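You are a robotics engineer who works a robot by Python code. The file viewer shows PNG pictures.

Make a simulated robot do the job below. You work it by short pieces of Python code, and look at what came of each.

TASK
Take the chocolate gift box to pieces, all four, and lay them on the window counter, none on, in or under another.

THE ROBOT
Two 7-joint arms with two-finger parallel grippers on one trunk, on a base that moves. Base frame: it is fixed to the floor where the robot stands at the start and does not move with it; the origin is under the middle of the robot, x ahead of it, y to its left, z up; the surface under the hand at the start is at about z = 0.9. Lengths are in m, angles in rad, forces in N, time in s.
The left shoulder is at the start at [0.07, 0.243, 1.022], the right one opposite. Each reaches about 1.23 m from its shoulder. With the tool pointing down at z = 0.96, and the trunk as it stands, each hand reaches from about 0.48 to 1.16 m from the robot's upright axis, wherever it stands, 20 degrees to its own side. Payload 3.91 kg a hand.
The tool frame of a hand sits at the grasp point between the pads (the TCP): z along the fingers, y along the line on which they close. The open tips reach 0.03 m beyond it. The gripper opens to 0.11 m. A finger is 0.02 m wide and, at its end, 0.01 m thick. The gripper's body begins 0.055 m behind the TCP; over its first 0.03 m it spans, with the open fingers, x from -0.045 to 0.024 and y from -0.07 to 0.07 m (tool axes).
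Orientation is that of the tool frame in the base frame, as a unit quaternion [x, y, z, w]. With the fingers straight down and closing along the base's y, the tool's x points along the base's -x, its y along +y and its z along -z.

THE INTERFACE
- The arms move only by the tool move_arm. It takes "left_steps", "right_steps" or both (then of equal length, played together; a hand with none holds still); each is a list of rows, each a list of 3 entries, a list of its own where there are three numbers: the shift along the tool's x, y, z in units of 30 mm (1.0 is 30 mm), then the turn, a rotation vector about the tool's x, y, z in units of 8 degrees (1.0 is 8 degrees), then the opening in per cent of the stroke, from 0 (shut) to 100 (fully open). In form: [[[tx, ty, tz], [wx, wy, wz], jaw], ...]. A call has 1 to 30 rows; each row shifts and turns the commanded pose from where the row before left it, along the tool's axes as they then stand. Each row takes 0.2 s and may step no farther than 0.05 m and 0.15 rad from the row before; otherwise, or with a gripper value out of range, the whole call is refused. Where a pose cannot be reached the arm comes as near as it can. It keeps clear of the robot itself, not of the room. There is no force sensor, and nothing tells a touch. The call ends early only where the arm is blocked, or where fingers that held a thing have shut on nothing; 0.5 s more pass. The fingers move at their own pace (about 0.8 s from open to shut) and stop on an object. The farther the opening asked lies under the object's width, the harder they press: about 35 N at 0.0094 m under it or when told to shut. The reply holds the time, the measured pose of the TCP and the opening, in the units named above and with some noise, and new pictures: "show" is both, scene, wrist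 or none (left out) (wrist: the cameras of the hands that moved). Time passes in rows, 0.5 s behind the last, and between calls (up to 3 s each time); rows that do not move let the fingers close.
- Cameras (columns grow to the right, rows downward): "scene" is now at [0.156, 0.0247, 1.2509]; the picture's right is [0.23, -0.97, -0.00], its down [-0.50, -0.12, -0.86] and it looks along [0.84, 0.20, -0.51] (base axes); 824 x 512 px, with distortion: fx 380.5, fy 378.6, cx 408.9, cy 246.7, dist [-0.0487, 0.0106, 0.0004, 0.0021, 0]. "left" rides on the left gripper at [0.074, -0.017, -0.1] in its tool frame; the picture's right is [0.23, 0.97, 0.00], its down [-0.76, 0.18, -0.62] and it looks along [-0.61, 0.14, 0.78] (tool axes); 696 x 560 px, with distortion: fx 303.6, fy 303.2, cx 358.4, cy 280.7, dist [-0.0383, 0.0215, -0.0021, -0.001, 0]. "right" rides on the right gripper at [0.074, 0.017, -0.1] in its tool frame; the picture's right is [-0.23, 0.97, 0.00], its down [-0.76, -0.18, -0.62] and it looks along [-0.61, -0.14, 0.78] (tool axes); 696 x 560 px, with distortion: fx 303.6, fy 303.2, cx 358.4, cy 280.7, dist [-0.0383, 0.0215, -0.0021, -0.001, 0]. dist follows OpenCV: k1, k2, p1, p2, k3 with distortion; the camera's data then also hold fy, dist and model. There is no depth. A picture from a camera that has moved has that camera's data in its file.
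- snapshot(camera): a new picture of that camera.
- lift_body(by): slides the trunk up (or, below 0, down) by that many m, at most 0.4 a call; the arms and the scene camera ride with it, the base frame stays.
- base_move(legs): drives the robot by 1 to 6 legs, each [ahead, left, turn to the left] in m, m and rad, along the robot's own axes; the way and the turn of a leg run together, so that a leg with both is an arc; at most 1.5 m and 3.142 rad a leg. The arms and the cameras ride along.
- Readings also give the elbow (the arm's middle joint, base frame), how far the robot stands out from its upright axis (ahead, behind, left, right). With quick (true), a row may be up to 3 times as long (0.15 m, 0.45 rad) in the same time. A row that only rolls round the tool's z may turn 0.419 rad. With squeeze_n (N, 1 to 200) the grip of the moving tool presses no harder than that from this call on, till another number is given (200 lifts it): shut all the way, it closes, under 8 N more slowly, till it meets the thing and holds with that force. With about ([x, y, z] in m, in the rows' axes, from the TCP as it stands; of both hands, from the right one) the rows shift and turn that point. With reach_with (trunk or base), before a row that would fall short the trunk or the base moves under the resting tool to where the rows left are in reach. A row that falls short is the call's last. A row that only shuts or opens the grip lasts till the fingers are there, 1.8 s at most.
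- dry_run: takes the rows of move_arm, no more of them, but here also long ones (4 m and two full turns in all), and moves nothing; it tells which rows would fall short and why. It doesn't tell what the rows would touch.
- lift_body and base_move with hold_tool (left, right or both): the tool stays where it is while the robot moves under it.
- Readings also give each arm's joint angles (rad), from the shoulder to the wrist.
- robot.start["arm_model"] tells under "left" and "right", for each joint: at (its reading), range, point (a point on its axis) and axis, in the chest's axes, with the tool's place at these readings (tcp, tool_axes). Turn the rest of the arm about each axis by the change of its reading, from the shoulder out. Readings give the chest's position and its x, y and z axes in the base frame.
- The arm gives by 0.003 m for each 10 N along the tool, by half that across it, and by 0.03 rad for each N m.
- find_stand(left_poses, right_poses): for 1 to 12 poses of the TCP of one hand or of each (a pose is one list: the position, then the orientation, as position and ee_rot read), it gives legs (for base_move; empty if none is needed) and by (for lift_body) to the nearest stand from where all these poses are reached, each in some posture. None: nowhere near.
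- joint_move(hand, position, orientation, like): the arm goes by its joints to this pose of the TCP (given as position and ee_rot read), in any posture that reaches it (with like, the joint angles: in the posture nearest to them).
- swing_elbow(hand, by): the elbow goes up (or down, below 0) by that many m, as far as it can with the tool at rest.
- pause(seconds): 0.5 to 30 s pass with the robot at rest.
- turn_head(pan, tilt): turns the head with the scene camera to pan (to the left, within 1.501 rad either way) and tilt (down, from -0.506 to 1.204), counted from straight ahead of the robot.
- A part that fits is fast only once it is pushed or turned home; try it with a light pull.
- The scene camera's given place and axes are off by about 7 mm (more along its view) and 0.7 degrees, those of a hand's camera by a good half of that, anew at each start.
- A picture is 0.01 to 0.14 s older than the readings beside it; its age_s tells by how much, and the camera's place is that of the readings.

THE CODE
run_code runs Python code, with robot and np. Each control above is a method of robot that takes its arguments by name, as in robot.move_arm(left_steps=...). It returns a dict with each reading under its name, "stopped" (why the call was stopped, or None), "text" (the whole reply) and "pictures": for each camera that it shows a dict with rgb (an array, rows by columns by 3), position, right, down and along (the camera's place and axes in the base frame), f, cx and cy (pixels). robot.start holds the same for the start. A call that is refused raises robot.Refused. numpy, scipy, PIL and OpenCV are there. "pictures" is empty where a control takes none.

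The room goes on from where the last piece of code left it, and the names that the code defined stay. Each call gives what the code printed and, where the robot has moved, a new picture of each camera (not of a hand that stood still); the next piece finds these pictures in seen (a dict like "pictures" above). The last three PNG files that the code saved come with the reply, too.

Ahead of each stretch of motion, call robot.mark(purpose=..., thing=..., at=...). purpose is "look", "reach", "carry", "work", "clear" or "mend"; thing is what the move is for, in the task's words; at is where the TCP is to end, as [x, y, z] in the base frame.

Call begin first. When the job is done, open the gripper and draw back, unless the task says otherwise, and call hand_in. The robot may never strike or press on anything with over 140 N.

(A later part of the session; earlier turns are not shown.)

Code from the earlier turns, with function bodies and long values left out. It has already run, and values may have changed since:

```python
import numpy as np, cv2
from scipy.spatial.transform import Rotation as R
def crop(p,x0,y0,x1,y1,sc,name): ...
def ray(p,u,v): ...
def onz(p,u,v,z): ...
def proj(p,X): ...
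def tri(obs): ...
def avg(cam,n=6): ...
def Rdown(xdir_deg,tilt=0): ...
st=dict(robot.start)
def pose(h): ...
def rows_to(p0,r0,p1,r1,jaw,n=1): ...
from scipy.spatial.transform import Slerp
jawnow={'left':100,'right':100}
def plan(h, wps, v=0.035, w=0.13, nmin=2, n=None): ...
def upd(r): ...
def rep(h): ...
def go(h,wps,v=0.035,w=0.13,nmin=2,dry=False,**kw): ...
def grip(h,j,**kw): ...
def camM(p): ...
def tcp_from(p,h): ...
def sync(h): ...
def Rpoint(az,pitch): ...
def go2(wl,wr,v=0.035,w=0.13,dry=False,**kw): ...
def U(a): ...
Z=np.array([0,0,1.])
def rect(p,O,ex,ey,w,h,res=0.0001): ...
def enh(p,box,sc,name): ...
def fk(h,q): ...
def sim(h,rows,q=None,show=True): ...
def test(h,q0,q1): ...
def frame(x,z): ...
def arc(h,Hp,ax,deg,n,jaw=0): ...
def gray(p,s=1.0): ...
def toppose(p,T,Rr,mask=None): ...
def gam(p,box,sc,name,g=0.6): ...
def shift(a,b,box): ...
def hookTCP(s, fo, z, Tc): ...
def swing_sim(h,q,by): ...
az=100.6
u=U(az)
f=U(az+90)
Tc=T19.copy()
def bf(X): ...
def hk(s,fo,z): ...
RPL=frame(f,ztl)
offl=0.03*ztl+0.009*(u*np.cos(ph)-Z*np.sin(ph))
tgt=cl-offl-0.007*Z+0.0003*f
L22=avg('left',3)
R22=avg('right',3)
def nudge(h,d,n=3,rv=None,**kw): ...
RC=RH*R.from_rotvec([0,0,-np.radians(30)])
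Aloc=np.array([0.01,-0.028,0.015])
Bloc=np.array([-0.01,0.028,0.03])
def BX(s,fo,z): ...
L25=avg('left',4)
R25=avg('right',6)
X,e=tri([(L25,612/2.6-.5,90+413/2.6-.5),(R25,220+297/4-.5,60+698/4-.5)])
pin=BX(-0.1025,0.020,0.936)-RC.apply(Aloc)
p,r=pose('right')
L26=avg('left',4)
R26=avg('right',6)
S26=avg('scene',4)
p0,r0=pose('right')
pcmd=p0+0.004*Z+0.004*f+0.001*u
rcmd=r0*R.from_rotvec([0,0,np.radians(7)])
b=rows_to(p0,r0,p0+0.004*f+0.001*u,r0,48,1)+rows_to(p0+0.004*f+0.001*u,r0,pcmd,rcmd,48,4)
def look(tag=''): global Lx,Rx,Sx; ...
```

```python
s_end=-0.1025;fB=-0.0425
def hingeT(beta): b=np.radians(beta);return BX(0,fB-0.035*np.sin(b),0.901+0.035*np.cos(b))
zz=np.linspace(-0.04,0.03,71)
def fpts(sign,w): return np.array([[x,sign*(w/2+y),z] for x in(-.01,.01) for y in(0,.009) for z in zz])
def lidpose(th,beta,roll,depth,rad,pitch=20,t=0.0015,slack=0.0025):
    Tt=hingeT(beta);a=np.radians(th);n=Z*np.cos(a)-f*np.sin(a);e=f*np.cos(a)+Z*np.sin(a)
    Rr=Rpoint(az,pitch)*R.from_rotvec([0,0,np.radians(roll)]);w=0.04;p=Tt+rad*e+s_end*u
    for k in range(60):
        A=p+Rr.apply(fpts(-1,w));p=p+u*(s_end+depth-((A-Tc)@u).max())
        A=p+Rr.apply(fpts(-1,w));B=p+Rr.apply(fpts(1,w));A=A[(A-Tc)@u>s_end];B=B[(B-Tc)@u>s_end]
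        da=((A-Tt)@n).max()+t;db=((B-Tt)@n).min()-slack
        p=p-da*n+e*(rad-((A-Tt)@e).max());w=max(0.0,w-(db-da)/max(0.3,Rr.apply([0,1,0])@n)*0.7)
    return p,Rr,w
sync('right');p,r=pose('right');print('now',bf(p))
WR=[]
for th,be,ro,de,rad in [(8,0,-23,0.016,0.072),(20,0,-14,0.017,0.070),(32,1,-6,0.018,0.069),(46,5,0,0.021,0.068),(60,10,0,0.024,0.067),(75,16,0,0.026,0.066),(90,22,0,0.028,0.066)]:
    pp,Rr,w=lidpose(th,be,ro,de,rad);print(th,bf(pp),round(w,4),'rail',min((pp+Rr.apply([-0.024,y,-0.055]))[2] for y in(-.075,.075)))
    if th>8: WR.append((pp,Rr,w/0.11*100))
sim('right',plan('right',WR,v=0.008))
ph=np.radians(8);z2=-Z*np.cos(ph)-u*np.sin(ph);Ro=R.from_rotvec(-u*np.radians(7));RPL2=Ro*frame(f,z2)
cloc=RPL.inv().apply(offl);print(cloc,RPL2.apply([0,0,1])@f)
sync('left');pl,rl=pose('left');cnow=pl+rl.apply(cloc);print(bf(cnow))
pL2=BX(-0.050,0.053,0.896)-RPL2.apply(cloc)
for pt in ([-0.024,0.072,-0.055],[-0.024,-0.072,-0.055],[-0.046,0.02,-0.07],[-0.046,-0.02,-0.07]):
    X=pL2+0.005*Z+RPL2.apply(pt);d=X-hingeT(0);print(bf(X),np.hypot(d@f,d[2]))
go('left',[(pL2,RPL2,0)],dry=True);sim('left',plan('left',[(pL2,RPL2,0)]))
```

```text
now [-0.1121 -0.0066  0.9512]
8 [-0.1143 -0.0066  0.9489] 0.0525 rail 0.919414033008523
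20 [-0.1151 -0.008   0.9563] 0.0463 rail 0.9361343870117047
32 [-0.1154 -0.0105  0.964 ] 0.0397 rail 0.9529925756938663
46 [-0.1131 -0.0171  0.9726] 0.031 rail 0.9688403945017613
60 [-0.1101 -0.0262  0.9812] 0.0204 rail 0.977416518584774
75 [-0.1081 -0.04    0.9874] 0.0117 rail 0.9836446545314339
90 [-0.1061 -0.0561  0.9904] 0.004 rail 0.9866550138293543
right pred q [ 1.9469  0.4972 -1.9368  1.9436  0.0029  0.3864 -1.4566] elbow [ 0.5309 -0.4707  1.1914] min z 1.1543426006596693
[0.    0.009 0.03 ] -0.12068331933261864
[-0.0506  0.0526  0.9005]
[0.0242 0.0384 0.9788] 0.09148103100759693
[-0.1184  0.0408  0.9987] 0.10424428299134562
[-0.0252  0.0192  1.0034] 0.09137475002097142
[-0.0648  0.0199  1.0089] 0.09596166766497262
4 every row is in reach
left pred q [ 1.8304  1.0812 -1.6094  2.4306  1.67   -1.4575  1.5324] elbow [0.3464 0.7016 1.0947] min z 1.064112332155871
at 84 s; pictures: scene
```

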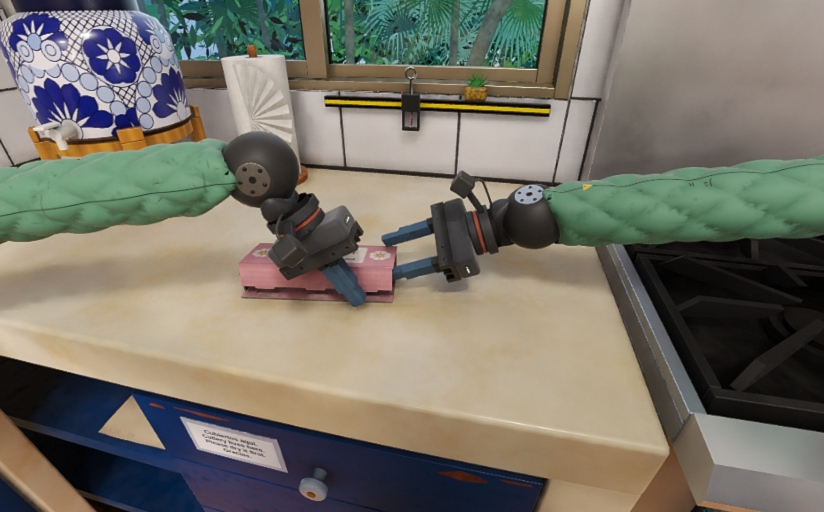

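```python
st['left_position']=tgt-0.004*Z;st['left_ee_rot']=RPL.as_quat()
robot.mark(purpose='work',thing='ledge of the chocolate gift box',at=(pL2+0.005*Z).tolist())
go('left',[(pL2,RPL2,0)],w=0.08)
sync('right');sync('left');print(bf(pose('left')[0]+pose('left')[1].apply(cloc)))
robot.mark(purpose='work',thing='lid of the chocolate gift box',at=WR[3][0].tolist())
go('right',WR[:4],v=0.006,w=0.06,squeeze_n=20)
pcmd,rcmd=WR[3][:2];look()
crop(Rx,100,20,560,360,3,'b.png')
```

```text
left t 85.4 stopped None [0.5283 0.2027 0.9313] x [-0.9725 -0.1896 -0.1354] z [ 0.158  -0.1095 -0.9814] w 0.0 q [1.848, 1.079, -1.613, 2.433, 1.672, -1.461, 1.541] elb [0.3468, 0.7005, 1.0972]
[-0.0502  0.0522  0.9015]
right t 87.9 stopped None [0.6201 0.1615 0.9812] x [-0.068   0.3359  0.9395] z [-0.1679  0.9243 -0.3426] w 0.021 q [1.946, 0.525, -1.941, 2.021, -0.009, 0.333, -1.463] elb [0.5258, -0.4848, 1.1892]
defl [ 0.0002  0.0014 -0.0005] [0.1765 0.0476 0.4311] left [-0.061   0.0561  0.9002]
at 88 s; pictures: scene, right, left, a.png, c.png, b.png
```

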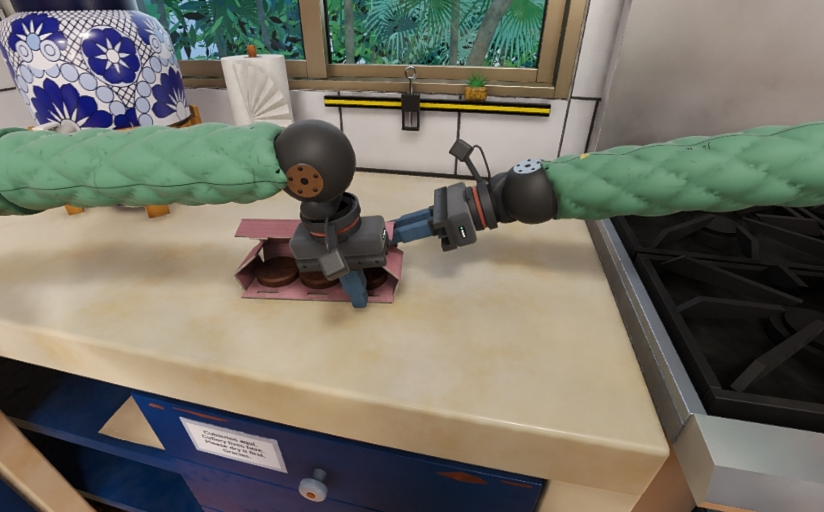

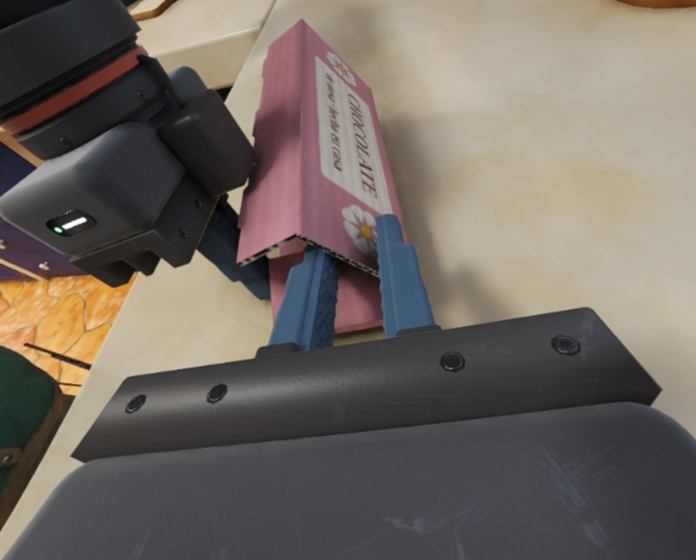

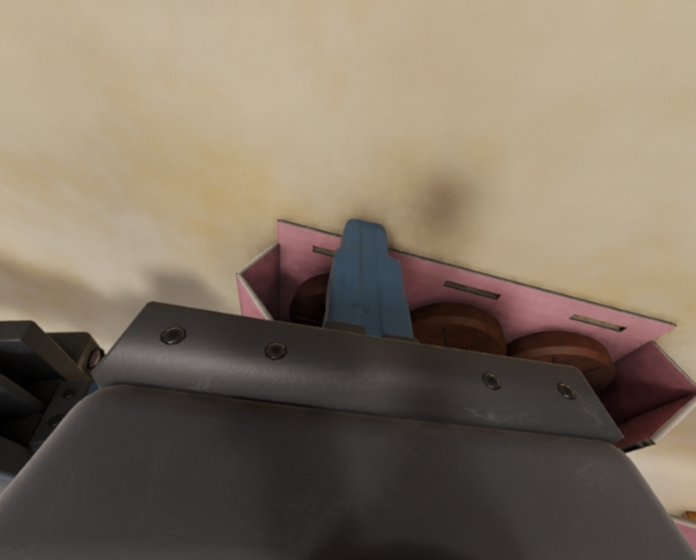

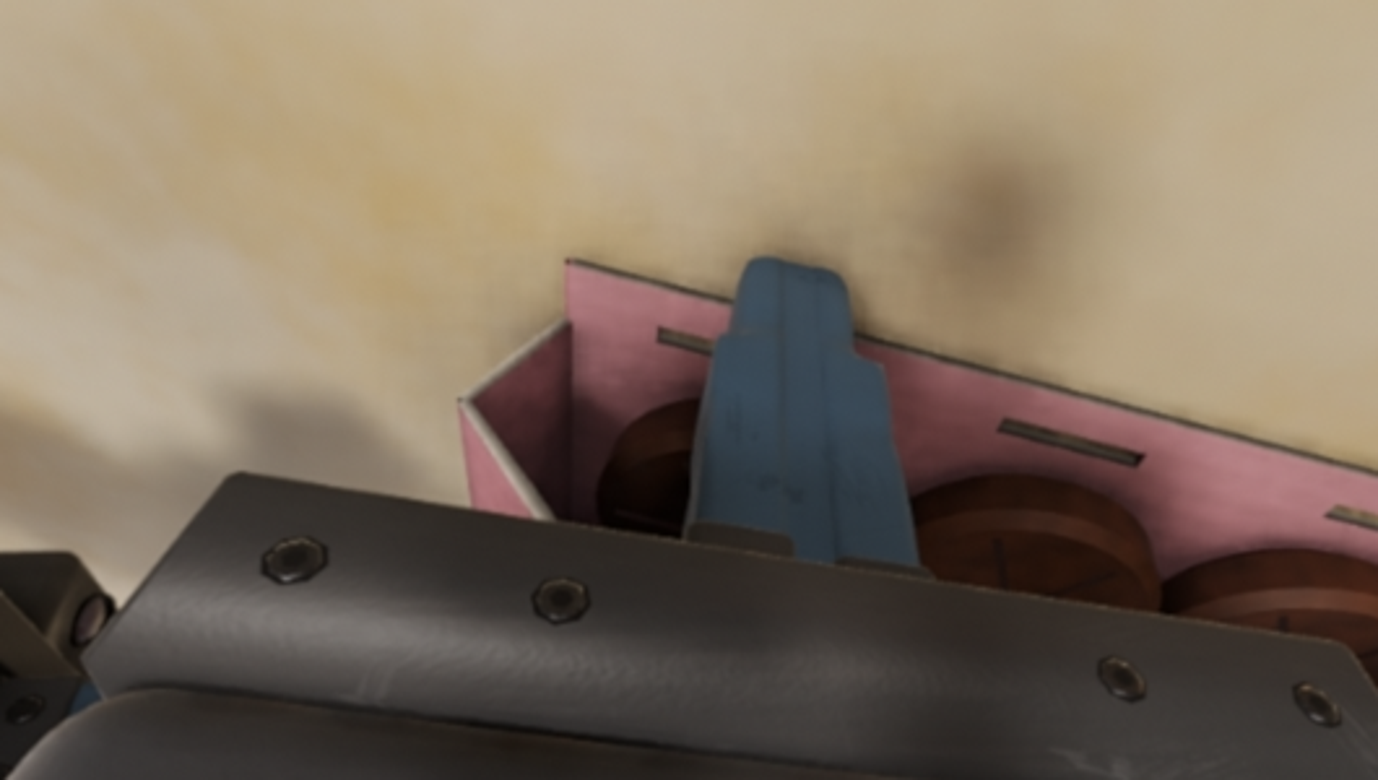

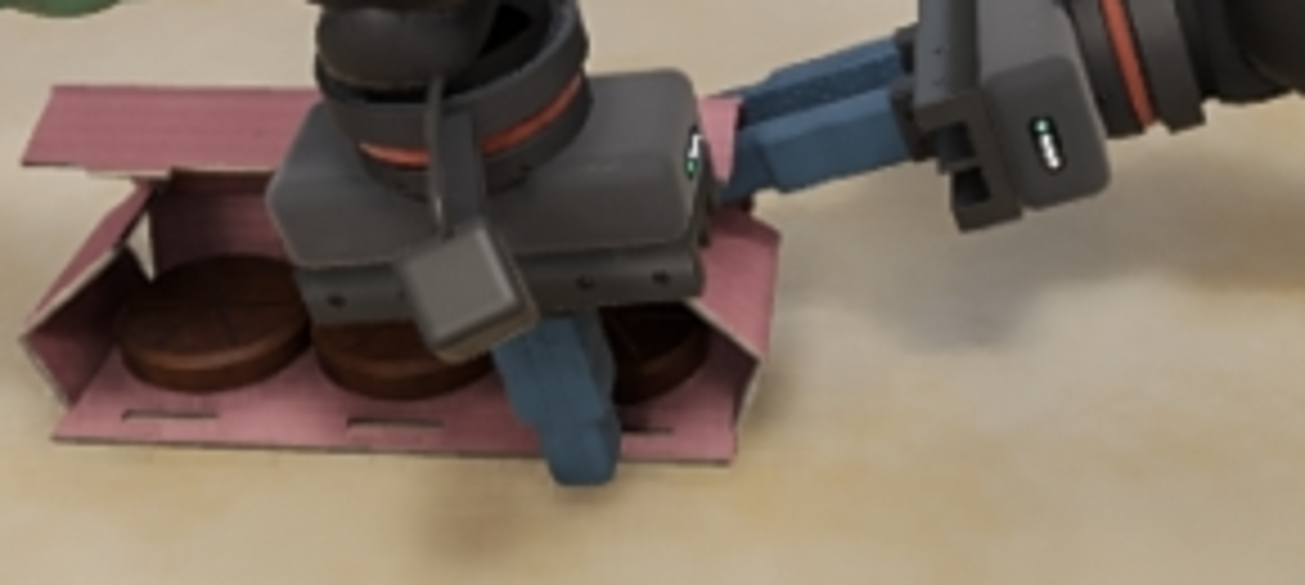

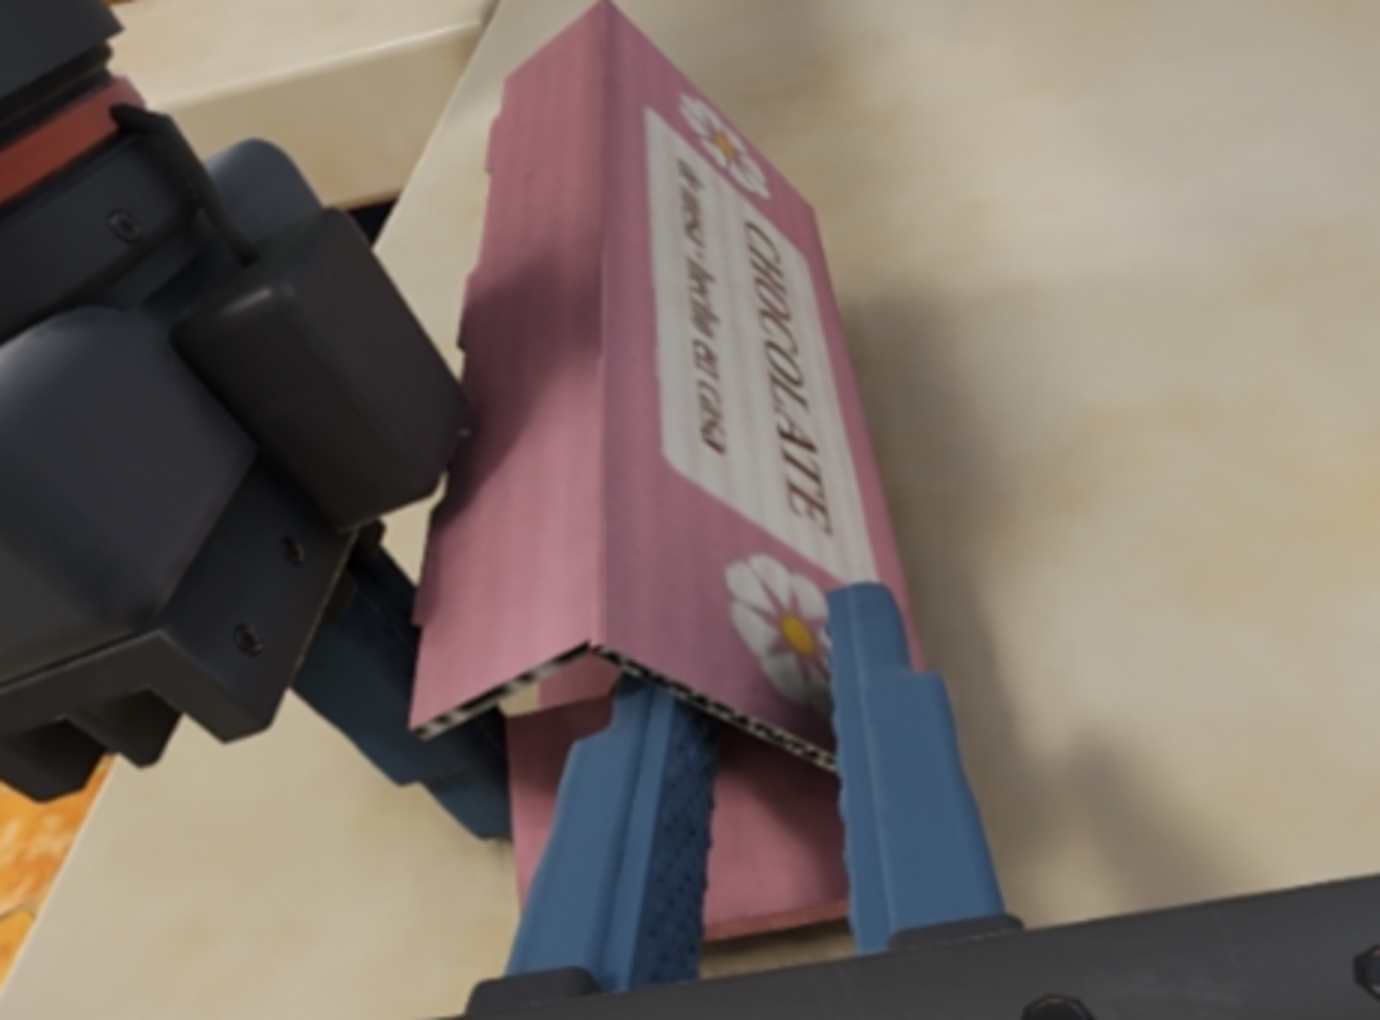

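```python
WR=[]
for th,be,ro,de,rad in [(63,26,0,0.027,0.065),(76,37,0,0.032,0.064),(90,46,0,0.036,0.064)]:
    pp,Rr,w=lidpose(th,be,ro,de,rad,slack=0.004 if th<80 else 0.015);WR.append((pp,Rr,w/0.11*100));print(th,bf(pp),w,bf(pp+Rr.apply([-0.01,-w/2,0.03])))
Rr=Rpoint(az,20)
for th,be,w,pit in [(112,66,0.035,22),(135,86,0.052,25),(155,90,0.064,28),(170,90,0.07,30)]:
    Tt=hingeT(be);a=np.radians(th);n=Z*np.cos(a)-f*np.sin(a);e=f*np.cos(a)+Z*np.sin(a);Rr=Rpoint(az,pit)
    Ac=Tt+0.036*e-0.003*n+(s_end+0.032)*u;pp=Ac-Rr.apply([-0.01,-w/2,0.03]);WR.append((pp,Rr,w/0.11*100));print(th,bf(pp),bf(Ac),'side',(pp+Rr.apply([-0.046,0,-0.07]))[2])
sync('right');sim('right',plan('right',WR,v=0.008));go('right',WR,v=0.008,dry=True)
robot.mark(purpose='work',thing='lid of the chocolate gift box',at=WR[-1][0].tolist())
go('right',WR[:5],v=0.008,w=0.06)
pcmd,rcmd=WR[4][:2];look()
crop(Rx,100,20,560,360,3,'b.png')
```

```text
63 [-0.1071 -0.0392  0.9773] 0.02062824349023626 [-0.0823 -0.0289  0.9577]
76 [-0.1021 -0.0538  0.9778] 0.013253565425060844 [-0.0773 -0.0472  0.9582]
90 [-0.0981 -0.0744  0.9772] 0.016500000000000105 [-0.0733 -0.0662  0.9575]
112 [-0.0946 -0.1027  0.9702] [-0.0705 -0.0852  0.9497] side 0.953820261629492
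135 [-0.0935 -0.1267  0.9528] [-0.0705 -0.1007  0.931 ] side 0.9406533868880704
155 [-0.0923 -0.1409  0.9418] [-0.0705 -0.1089  0.9189] side 0.9340942237194428
170 [-0.0915 -0.1474  0.9339] [-0.0705 -0.1124  0.9102] side 0.9290288431188063
right pred q [ 1.9672  0.3292 -2.0619  1.7006 -0.0537  0.5057 -1.4143] elbow [ 0.5579 -0.3867  1.2097] min z 1.1797086540027202
19 every row is in reach
right t 91.5 stopped None [0.7139 0.1978 0.9512] x [-0.071   0.4113  0.9087] z [-0.1659  0.8935 -0.4174] w 0.0531 q [1.937, 0.386, -2.004, 1.765, -0.007, 0.469, -1.463] elb [0.5536, -0.4146, 1.1916]
defl [0.0023 0.0005 0.0013] [ 0.0321 -0.1192 -0.3113] left [-0.061   0.0561  0.9002]
at 92 s; pictures: scene, right, a.png, c.png, b.png
```

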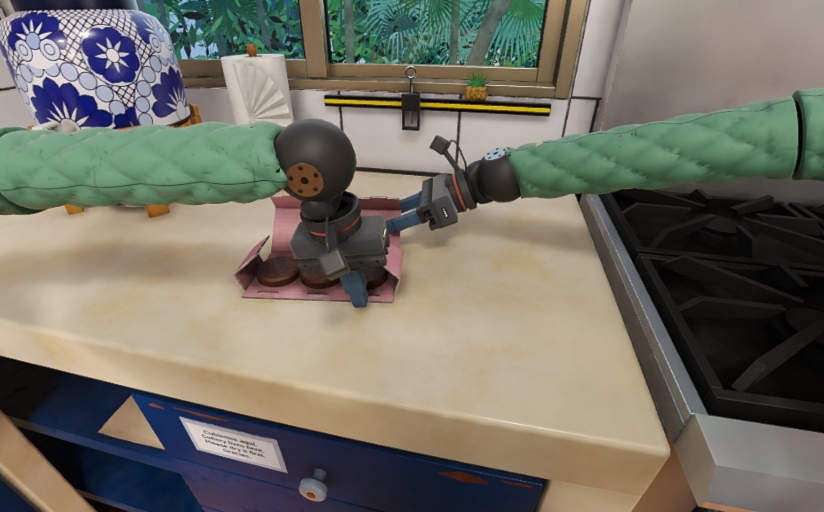

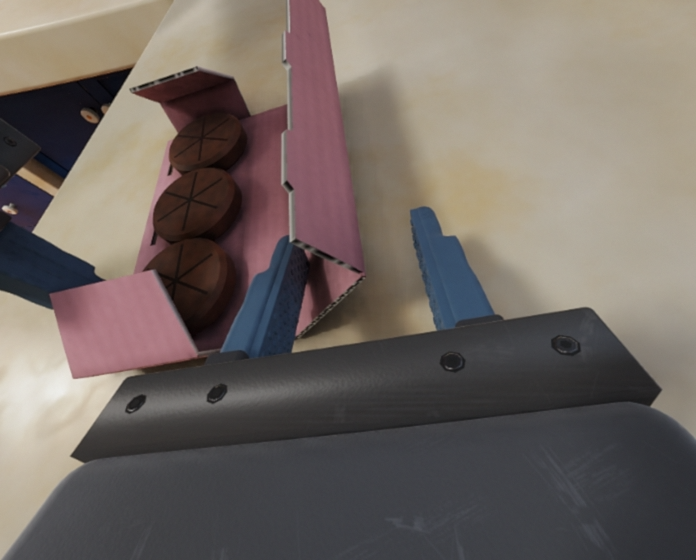

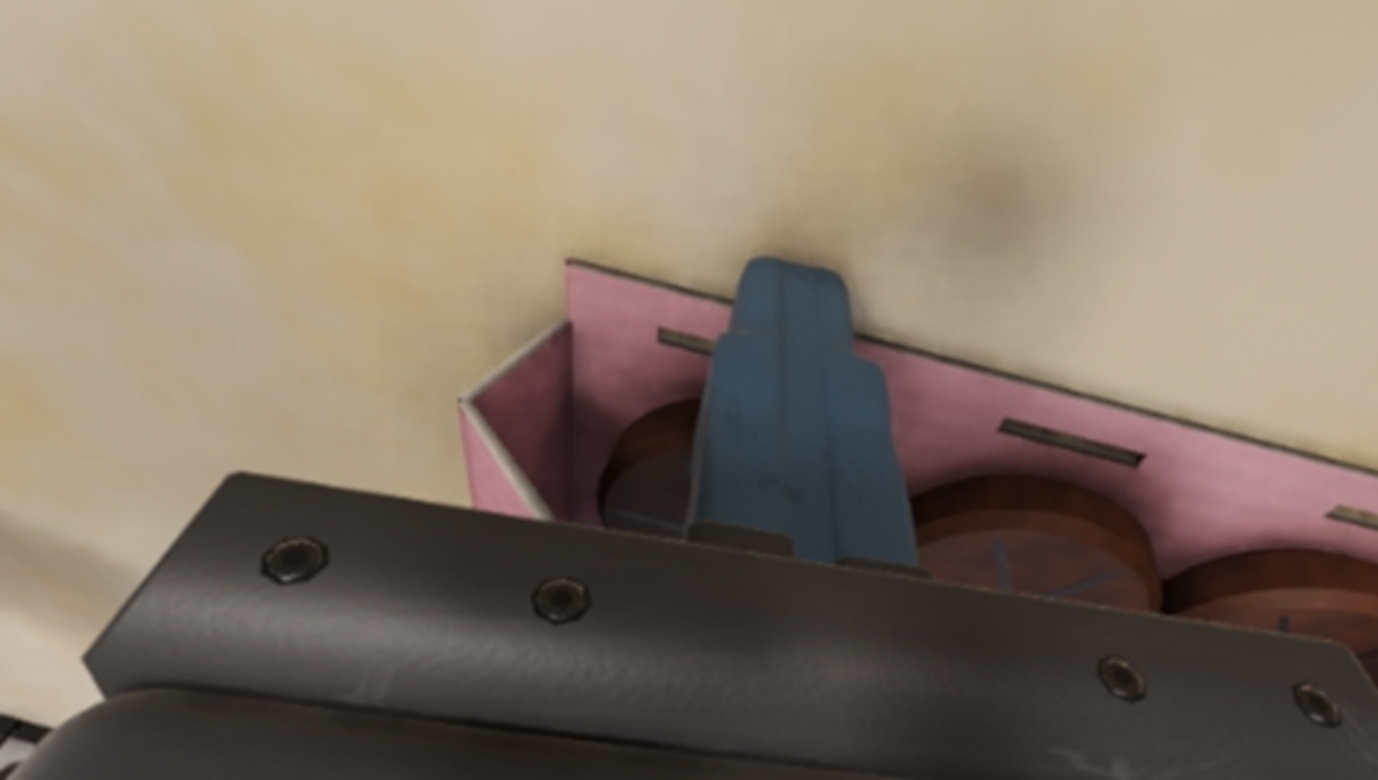

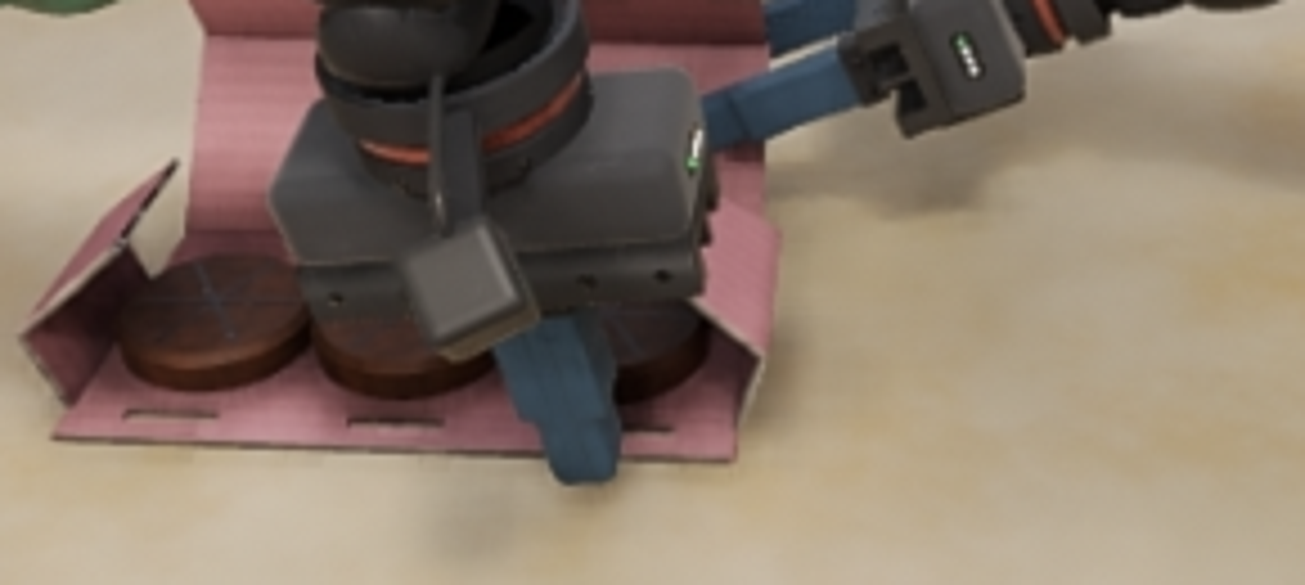

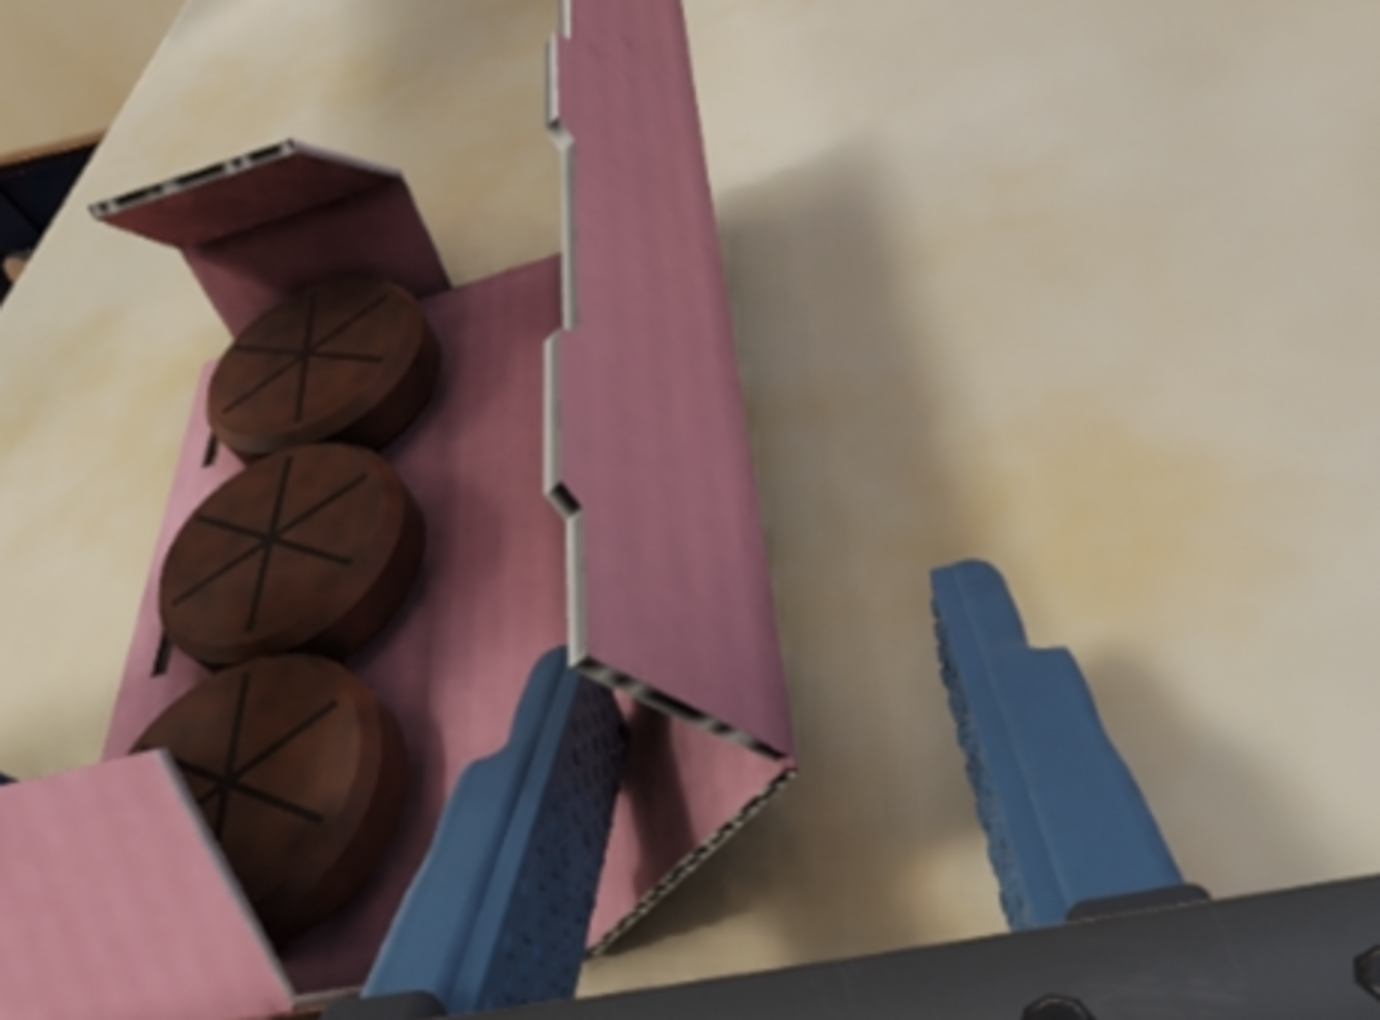

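```python
R30,S30,L30=Rx,Sx,Lx
X,e=tri([(R30,100+305/3-.5,20+355/3-.5),(S30,230+217/4.5-.5,200+300/4.5-.5)]);print(bf(X),e)
tabs=[onz(R30,100+a/3-.5,20+b/3-.5,X[2]) for a,b in((305,355),(270,540),(228,783))];print([bf(t) for t in tabs])
print('flap tips',bf(tri([(R30,100+92/3,20+207/3),(S30,230+120/4.5,200+243/4.5)])[0]),bf(tri([(R30,100+293/3,20+140/3),(S30,230+175/4.5,200+160/4.5)])[0]))
go('right',WR[5:],v=0.008,w=0.06)
pcmd,rcmd=WR[-1][:2];look()
crop(Rx,0,0,560,360,2.5,'b.png');crop(Sx,220,170,520,320,4.5,'c.png')
```

```text
[ 0.0725 -0.0029  0.9192] [array([0.5, 3. ]), array([-0.9, -1.1])]
[array([ 0.0766, -0.0018,  0.9192]), array([ 0.0093, -0.0028,  0.9192]), array([-0.0574, -0.0046,  0.9192])]
flap tips [0.0848 0.0259 0.96  ] [ 0.0879 -0.0277  0.9591]
right t 93.0 stopped None [0.7383 0.2042 0.9328] x [-0.0884  0.4888  0.8679] z [-0.162   0.8527 -0.4967] w 0.0688 q [1.967, 0.33, -2.061, 1.696, -0.042, 0.513, -1.426] elb [0.5589, -0.3883, 1.2034]
defl [-0.0021 -0.0014  0.0005] [-0.1617 -0.1612 -0.156 ] left [-0.061   0.0561  0.9002]
at 93 s; pictures: scene, right, a.png, b.png, c.png
```

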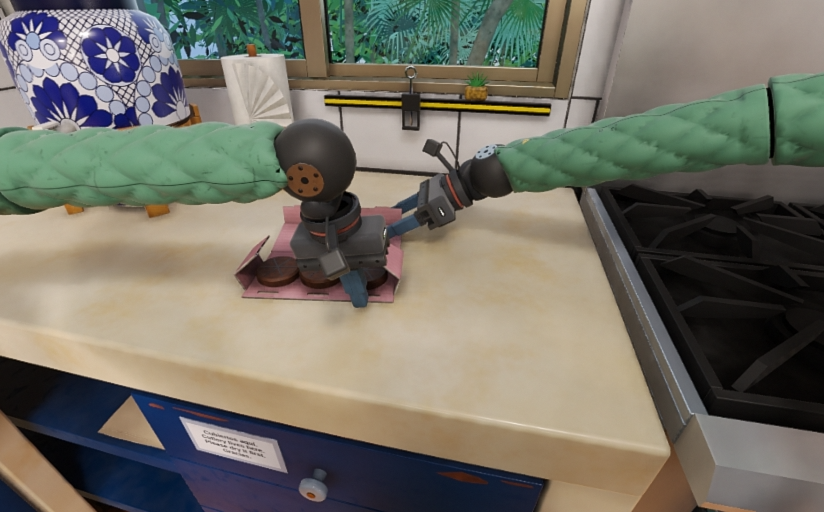

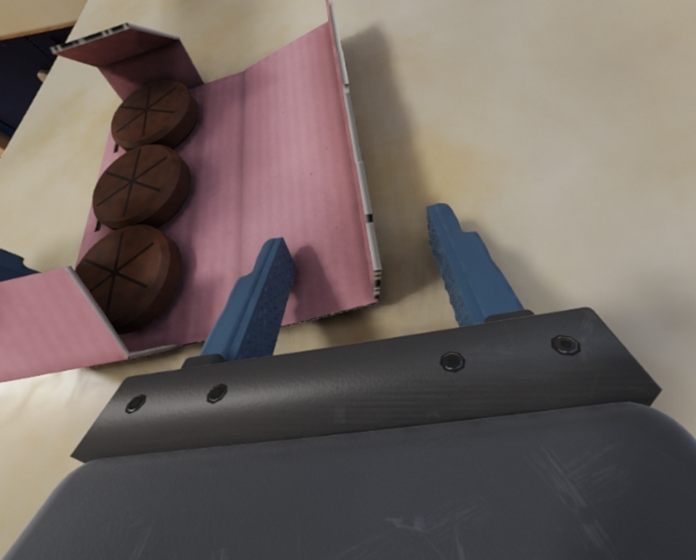

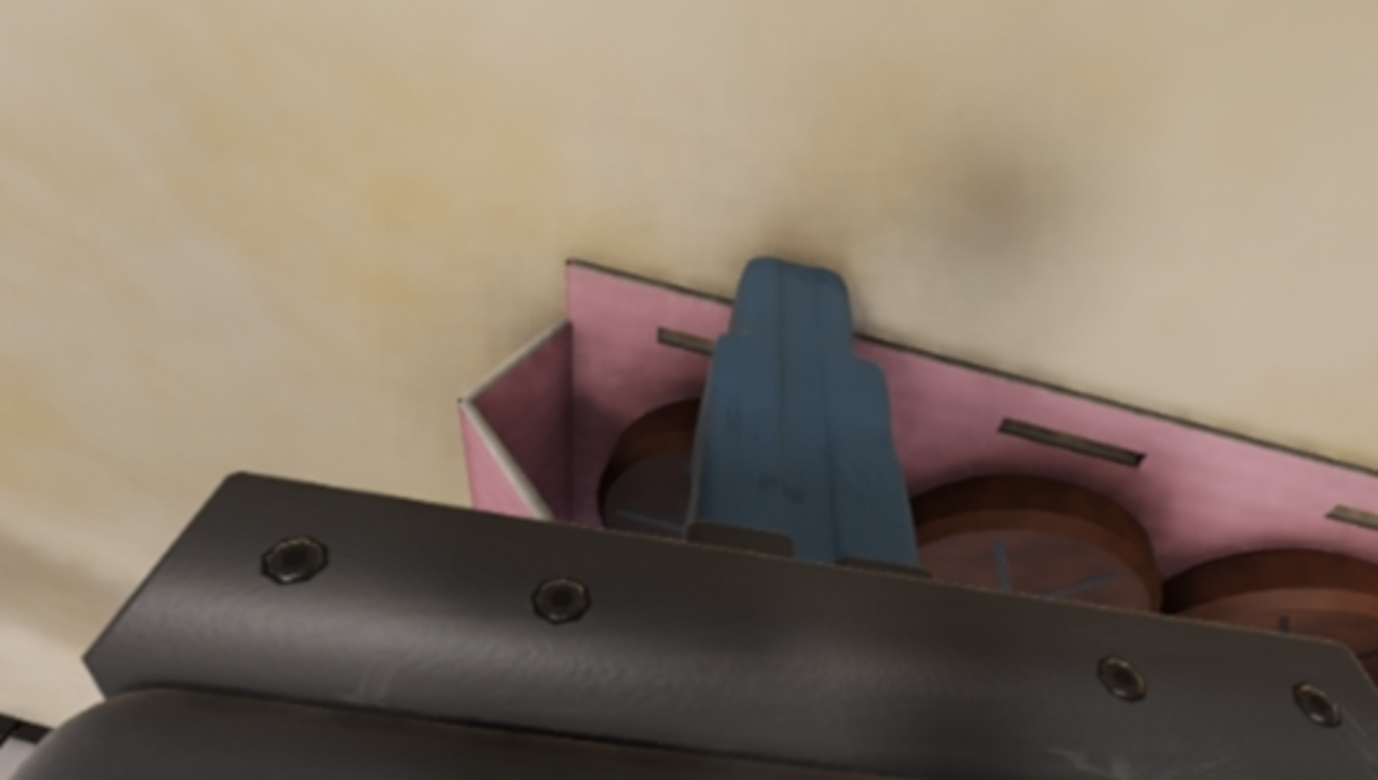

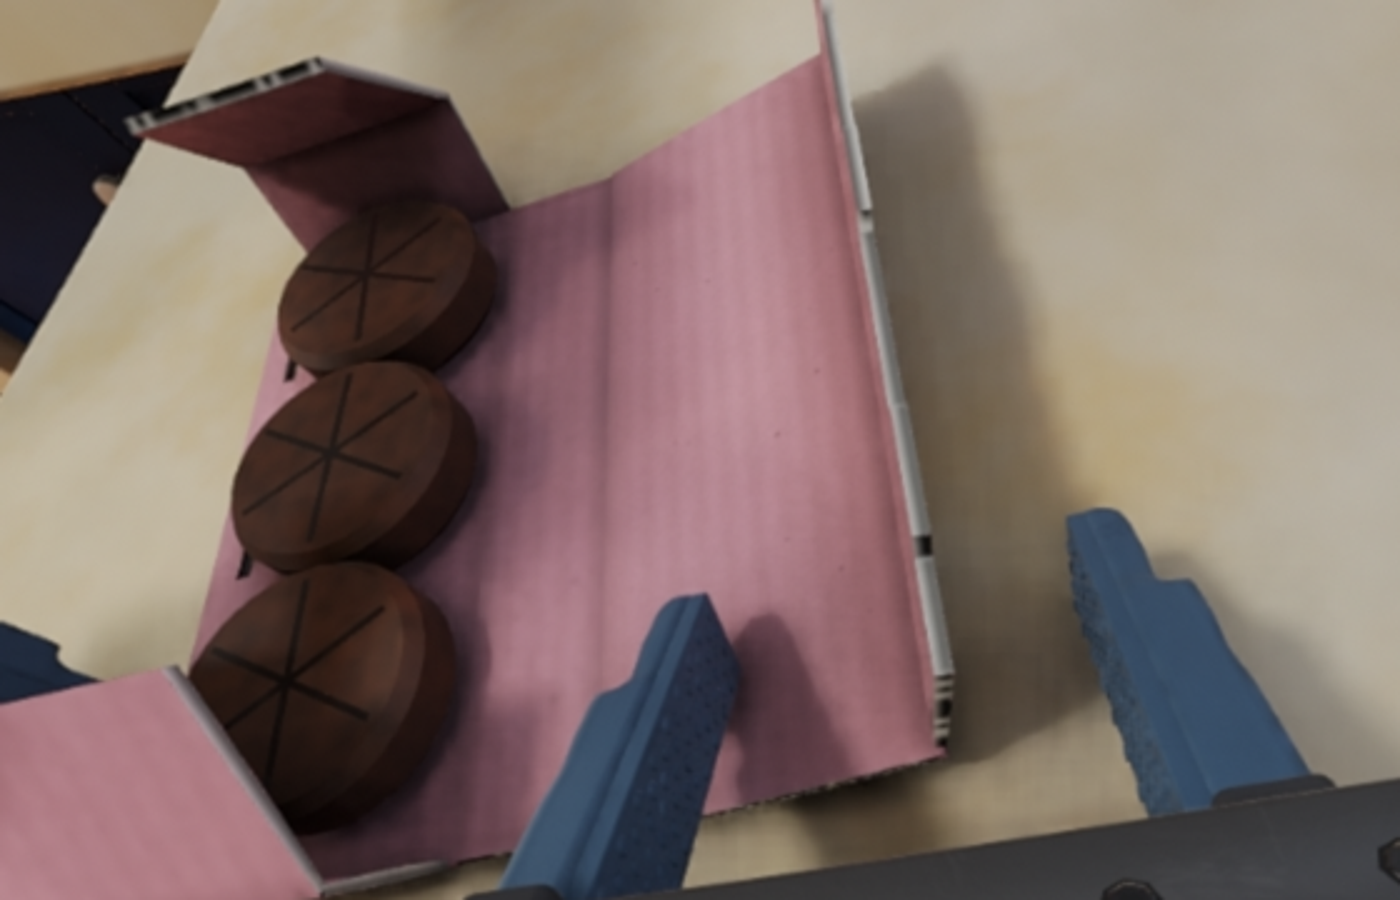

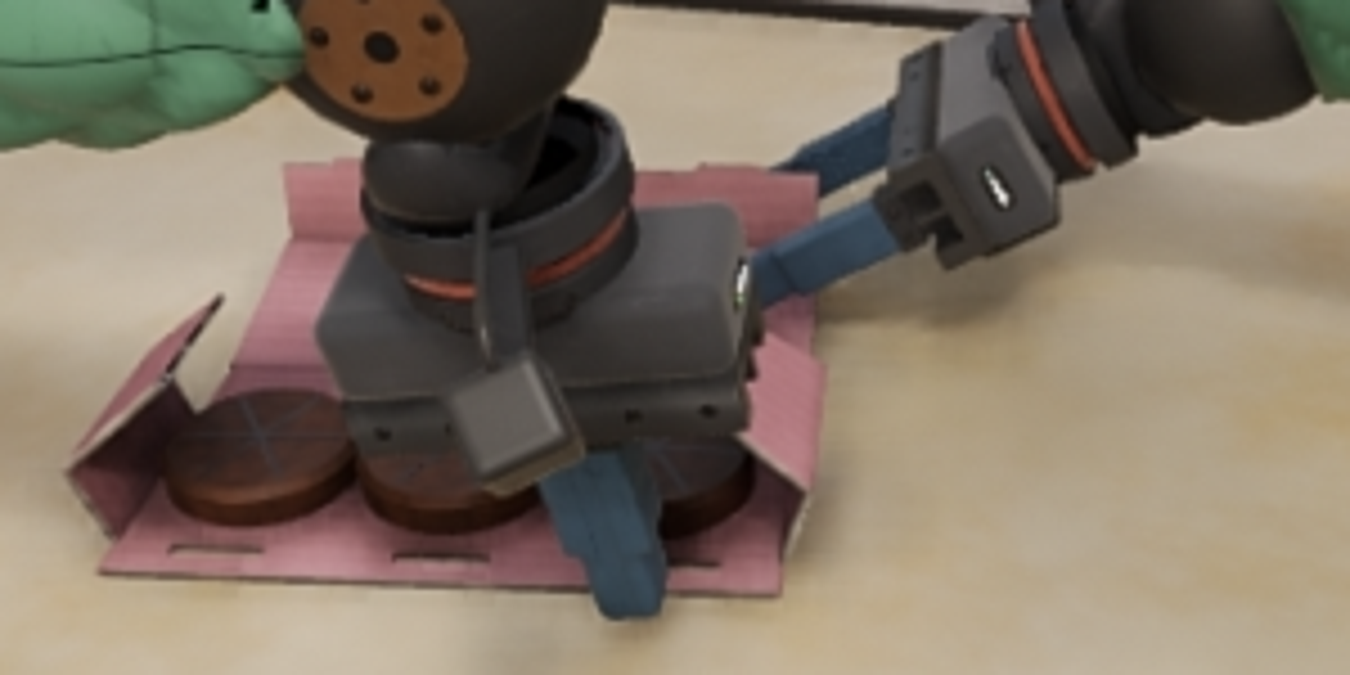

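```python
R31,S31=Rx,Sx
RG=Rdown(az)
st['left_position']=pL2;st['left_ee_rot']=RPL2.as_quat()
m=BX(0.007,-0.003,0.9345)
rm=Slerp([0,1],R.concatenate([RPL2,RG]))
W=[(pL2+0.035*Z+0.004*f,RPL2,0),(m+0.062*Z+0.004*f-0.004*u,rm(0.93),78),(m+0.028*Z,RG,80)]
go('left',W,dry=True)
robot.mark(purpose='reach',thing='middle chocolate tablet',at=m.tolist())
go('left',W,v=0.025)
L32=avg('left',4);R32=avg('right',4);S32=avg('scene',4)
crop(L32,180,0,540,340,3.2,'a.png');crop(R32,0,0,560,380,2.5,'b.png')
```

```text
15 every row is in reach
left t 96.7 stopped None [0.5737 0.2721 0.9647] x [-0.1901  0.9818  0.0013] z [ 0.0013  0.0015 -1.    ] w 0.0888 q [1.81, 1.107, -1.529, 2.257, 1.806, -1.696, -0.213] elb [0.3376, 0.7085, 1.0875]
at 97 s; pictures: scene, left, a.png, b.png
```

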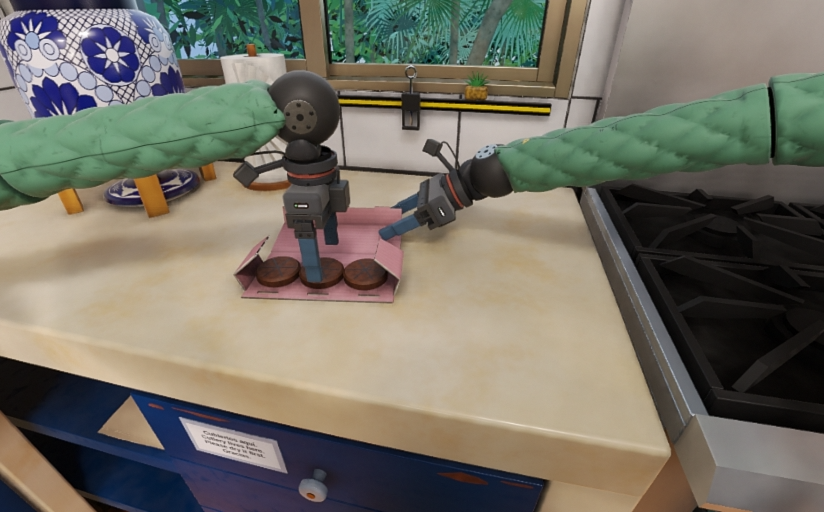

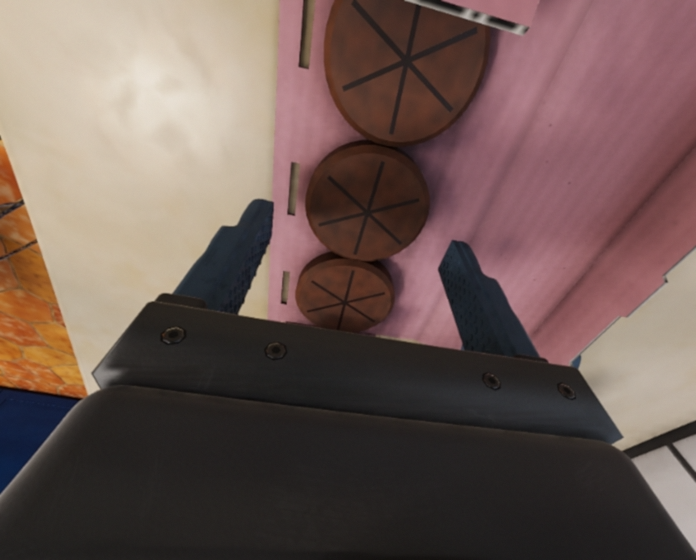

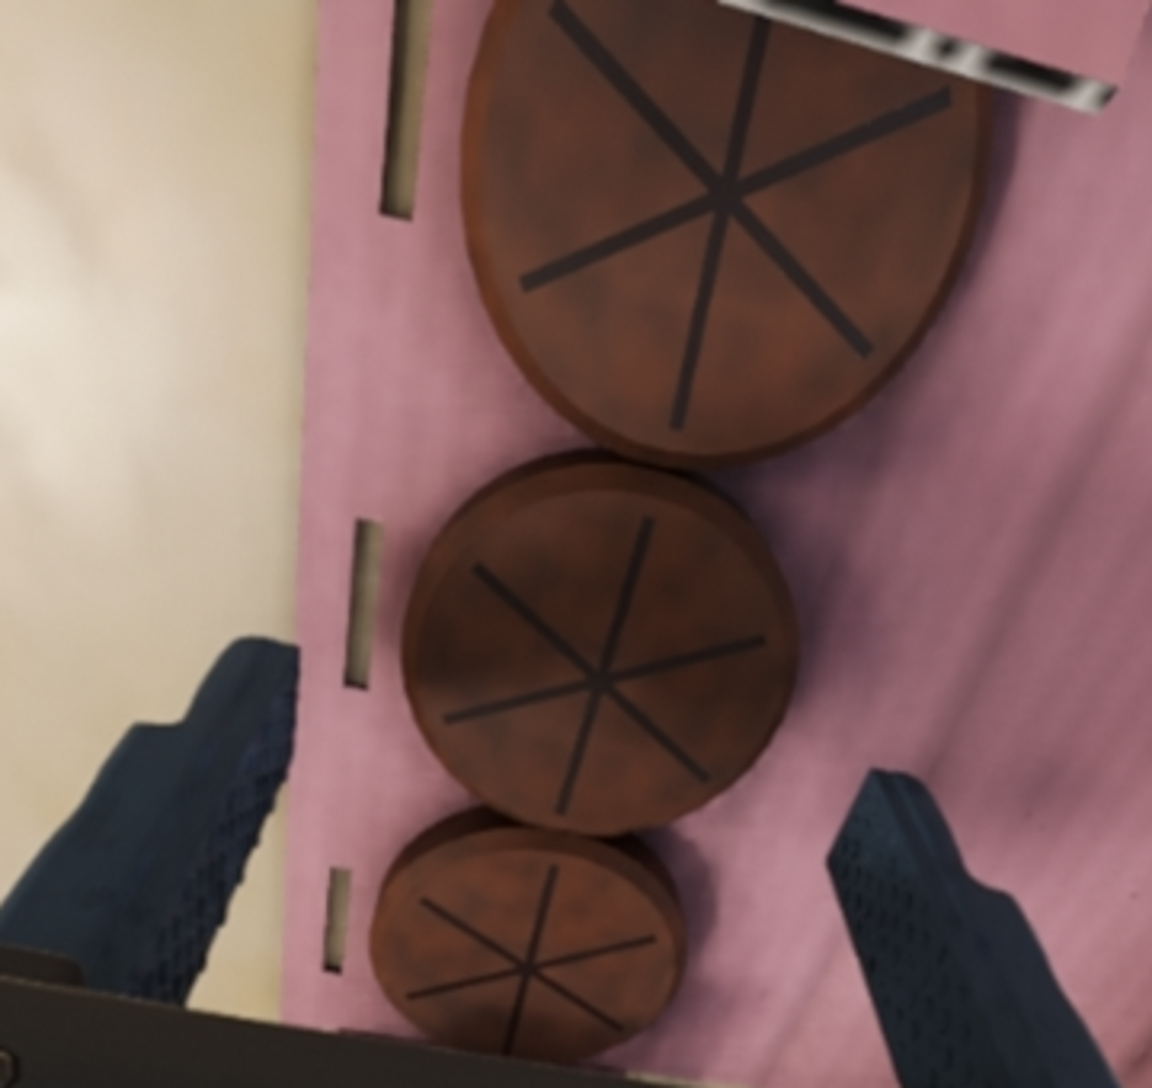

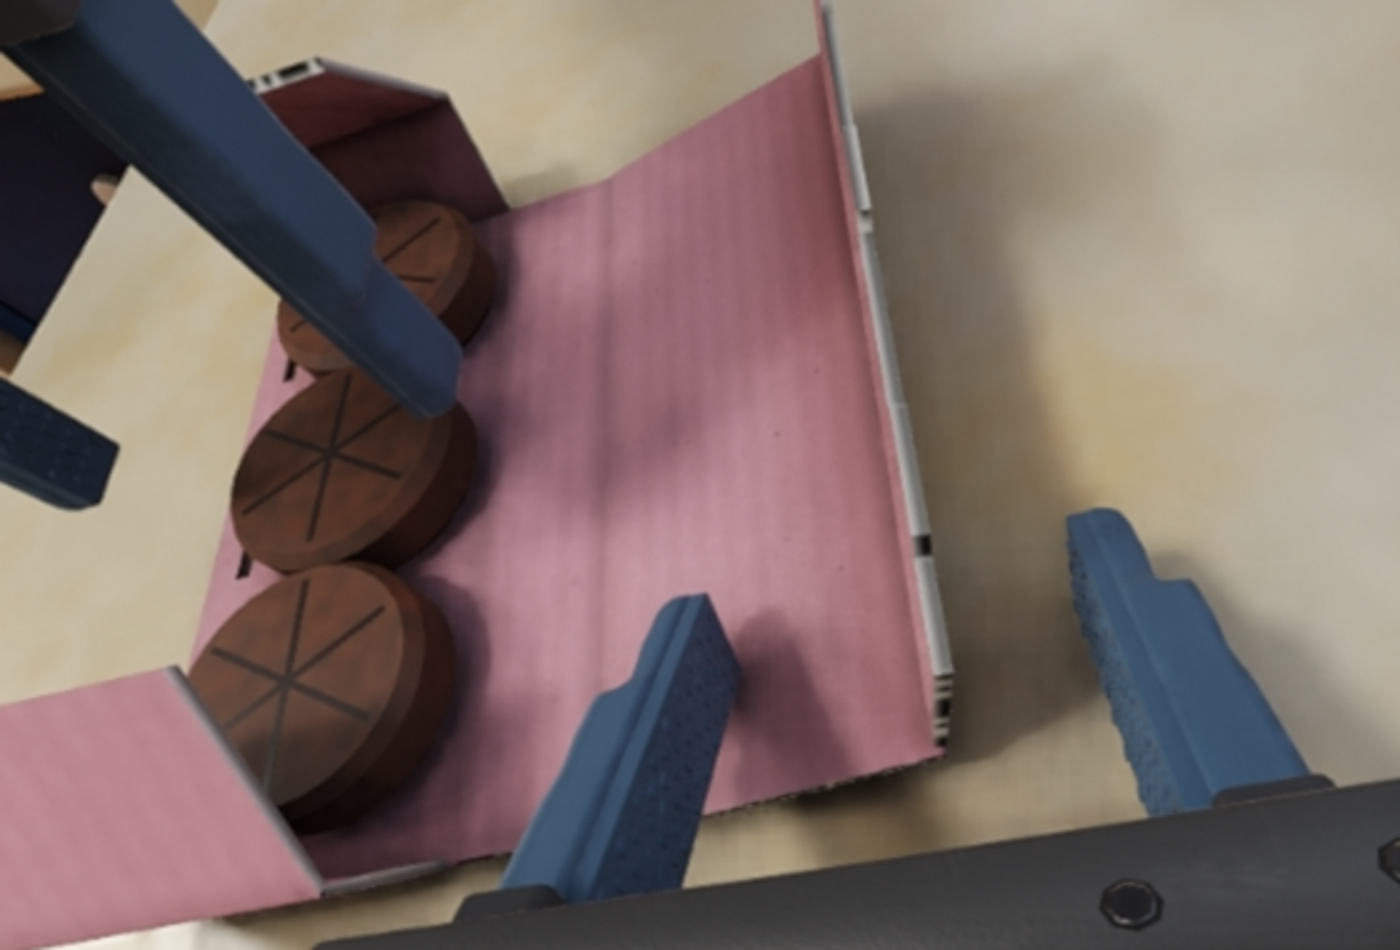

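```python
TB=[]
for (a,b),(c,d) in zip(((726,197),(601,680),(528,968)),((367,274),(330,452),(287,682))):
    X,e=tri([(L32,180+a/3.2-.5,b/3.2-.5),(R31,c/2.5-.5,d/2.5-.5)]);TB.append(X);print(bf(X),e)
print('dia',np.linalg.norm(onz(L32,180+402/3.2,645/3.2,0.915)-onz(L32,180+800/3.2,660/3.2,0.915)))
print('left flap',bf(tri([(L32,180+1100/3.2,112/3.2),(R31,318/2.5,58/2.5)])[0]))
X,e=tri([(R31,172/2.5,667/2.5),(S32,380,240)]);print('right flap',bf(X),e)
sync('left');print(bf(pose('left')[0]))
crop(S32,220,170,450,320,5,'a.png')
```

```text
[ 0.0769 -0.005   0.9189] [array([ 0.9, -0.5]), array([-0.4,  0.4])]
[ 0.0106 -0.0058  0.9189] [array([-0.1,  0.1]), array([ 0.1, -0. ])]
[-0.0557 -0.0071  0.9181] [array([-0.7,  0.5]), array([ 1.1, -0.5])]
dia 0.06559690554123083
left flap [ 0.0908 -0.0293  0.9597]
right flap [-0.0793 -0.0313  0.9554] [array([ 1.9, 12.1]), array([-3. , -1.6])]
[ 0.0044 -0.0026  0.964 ]
at 97 s; pictures: a.png
```

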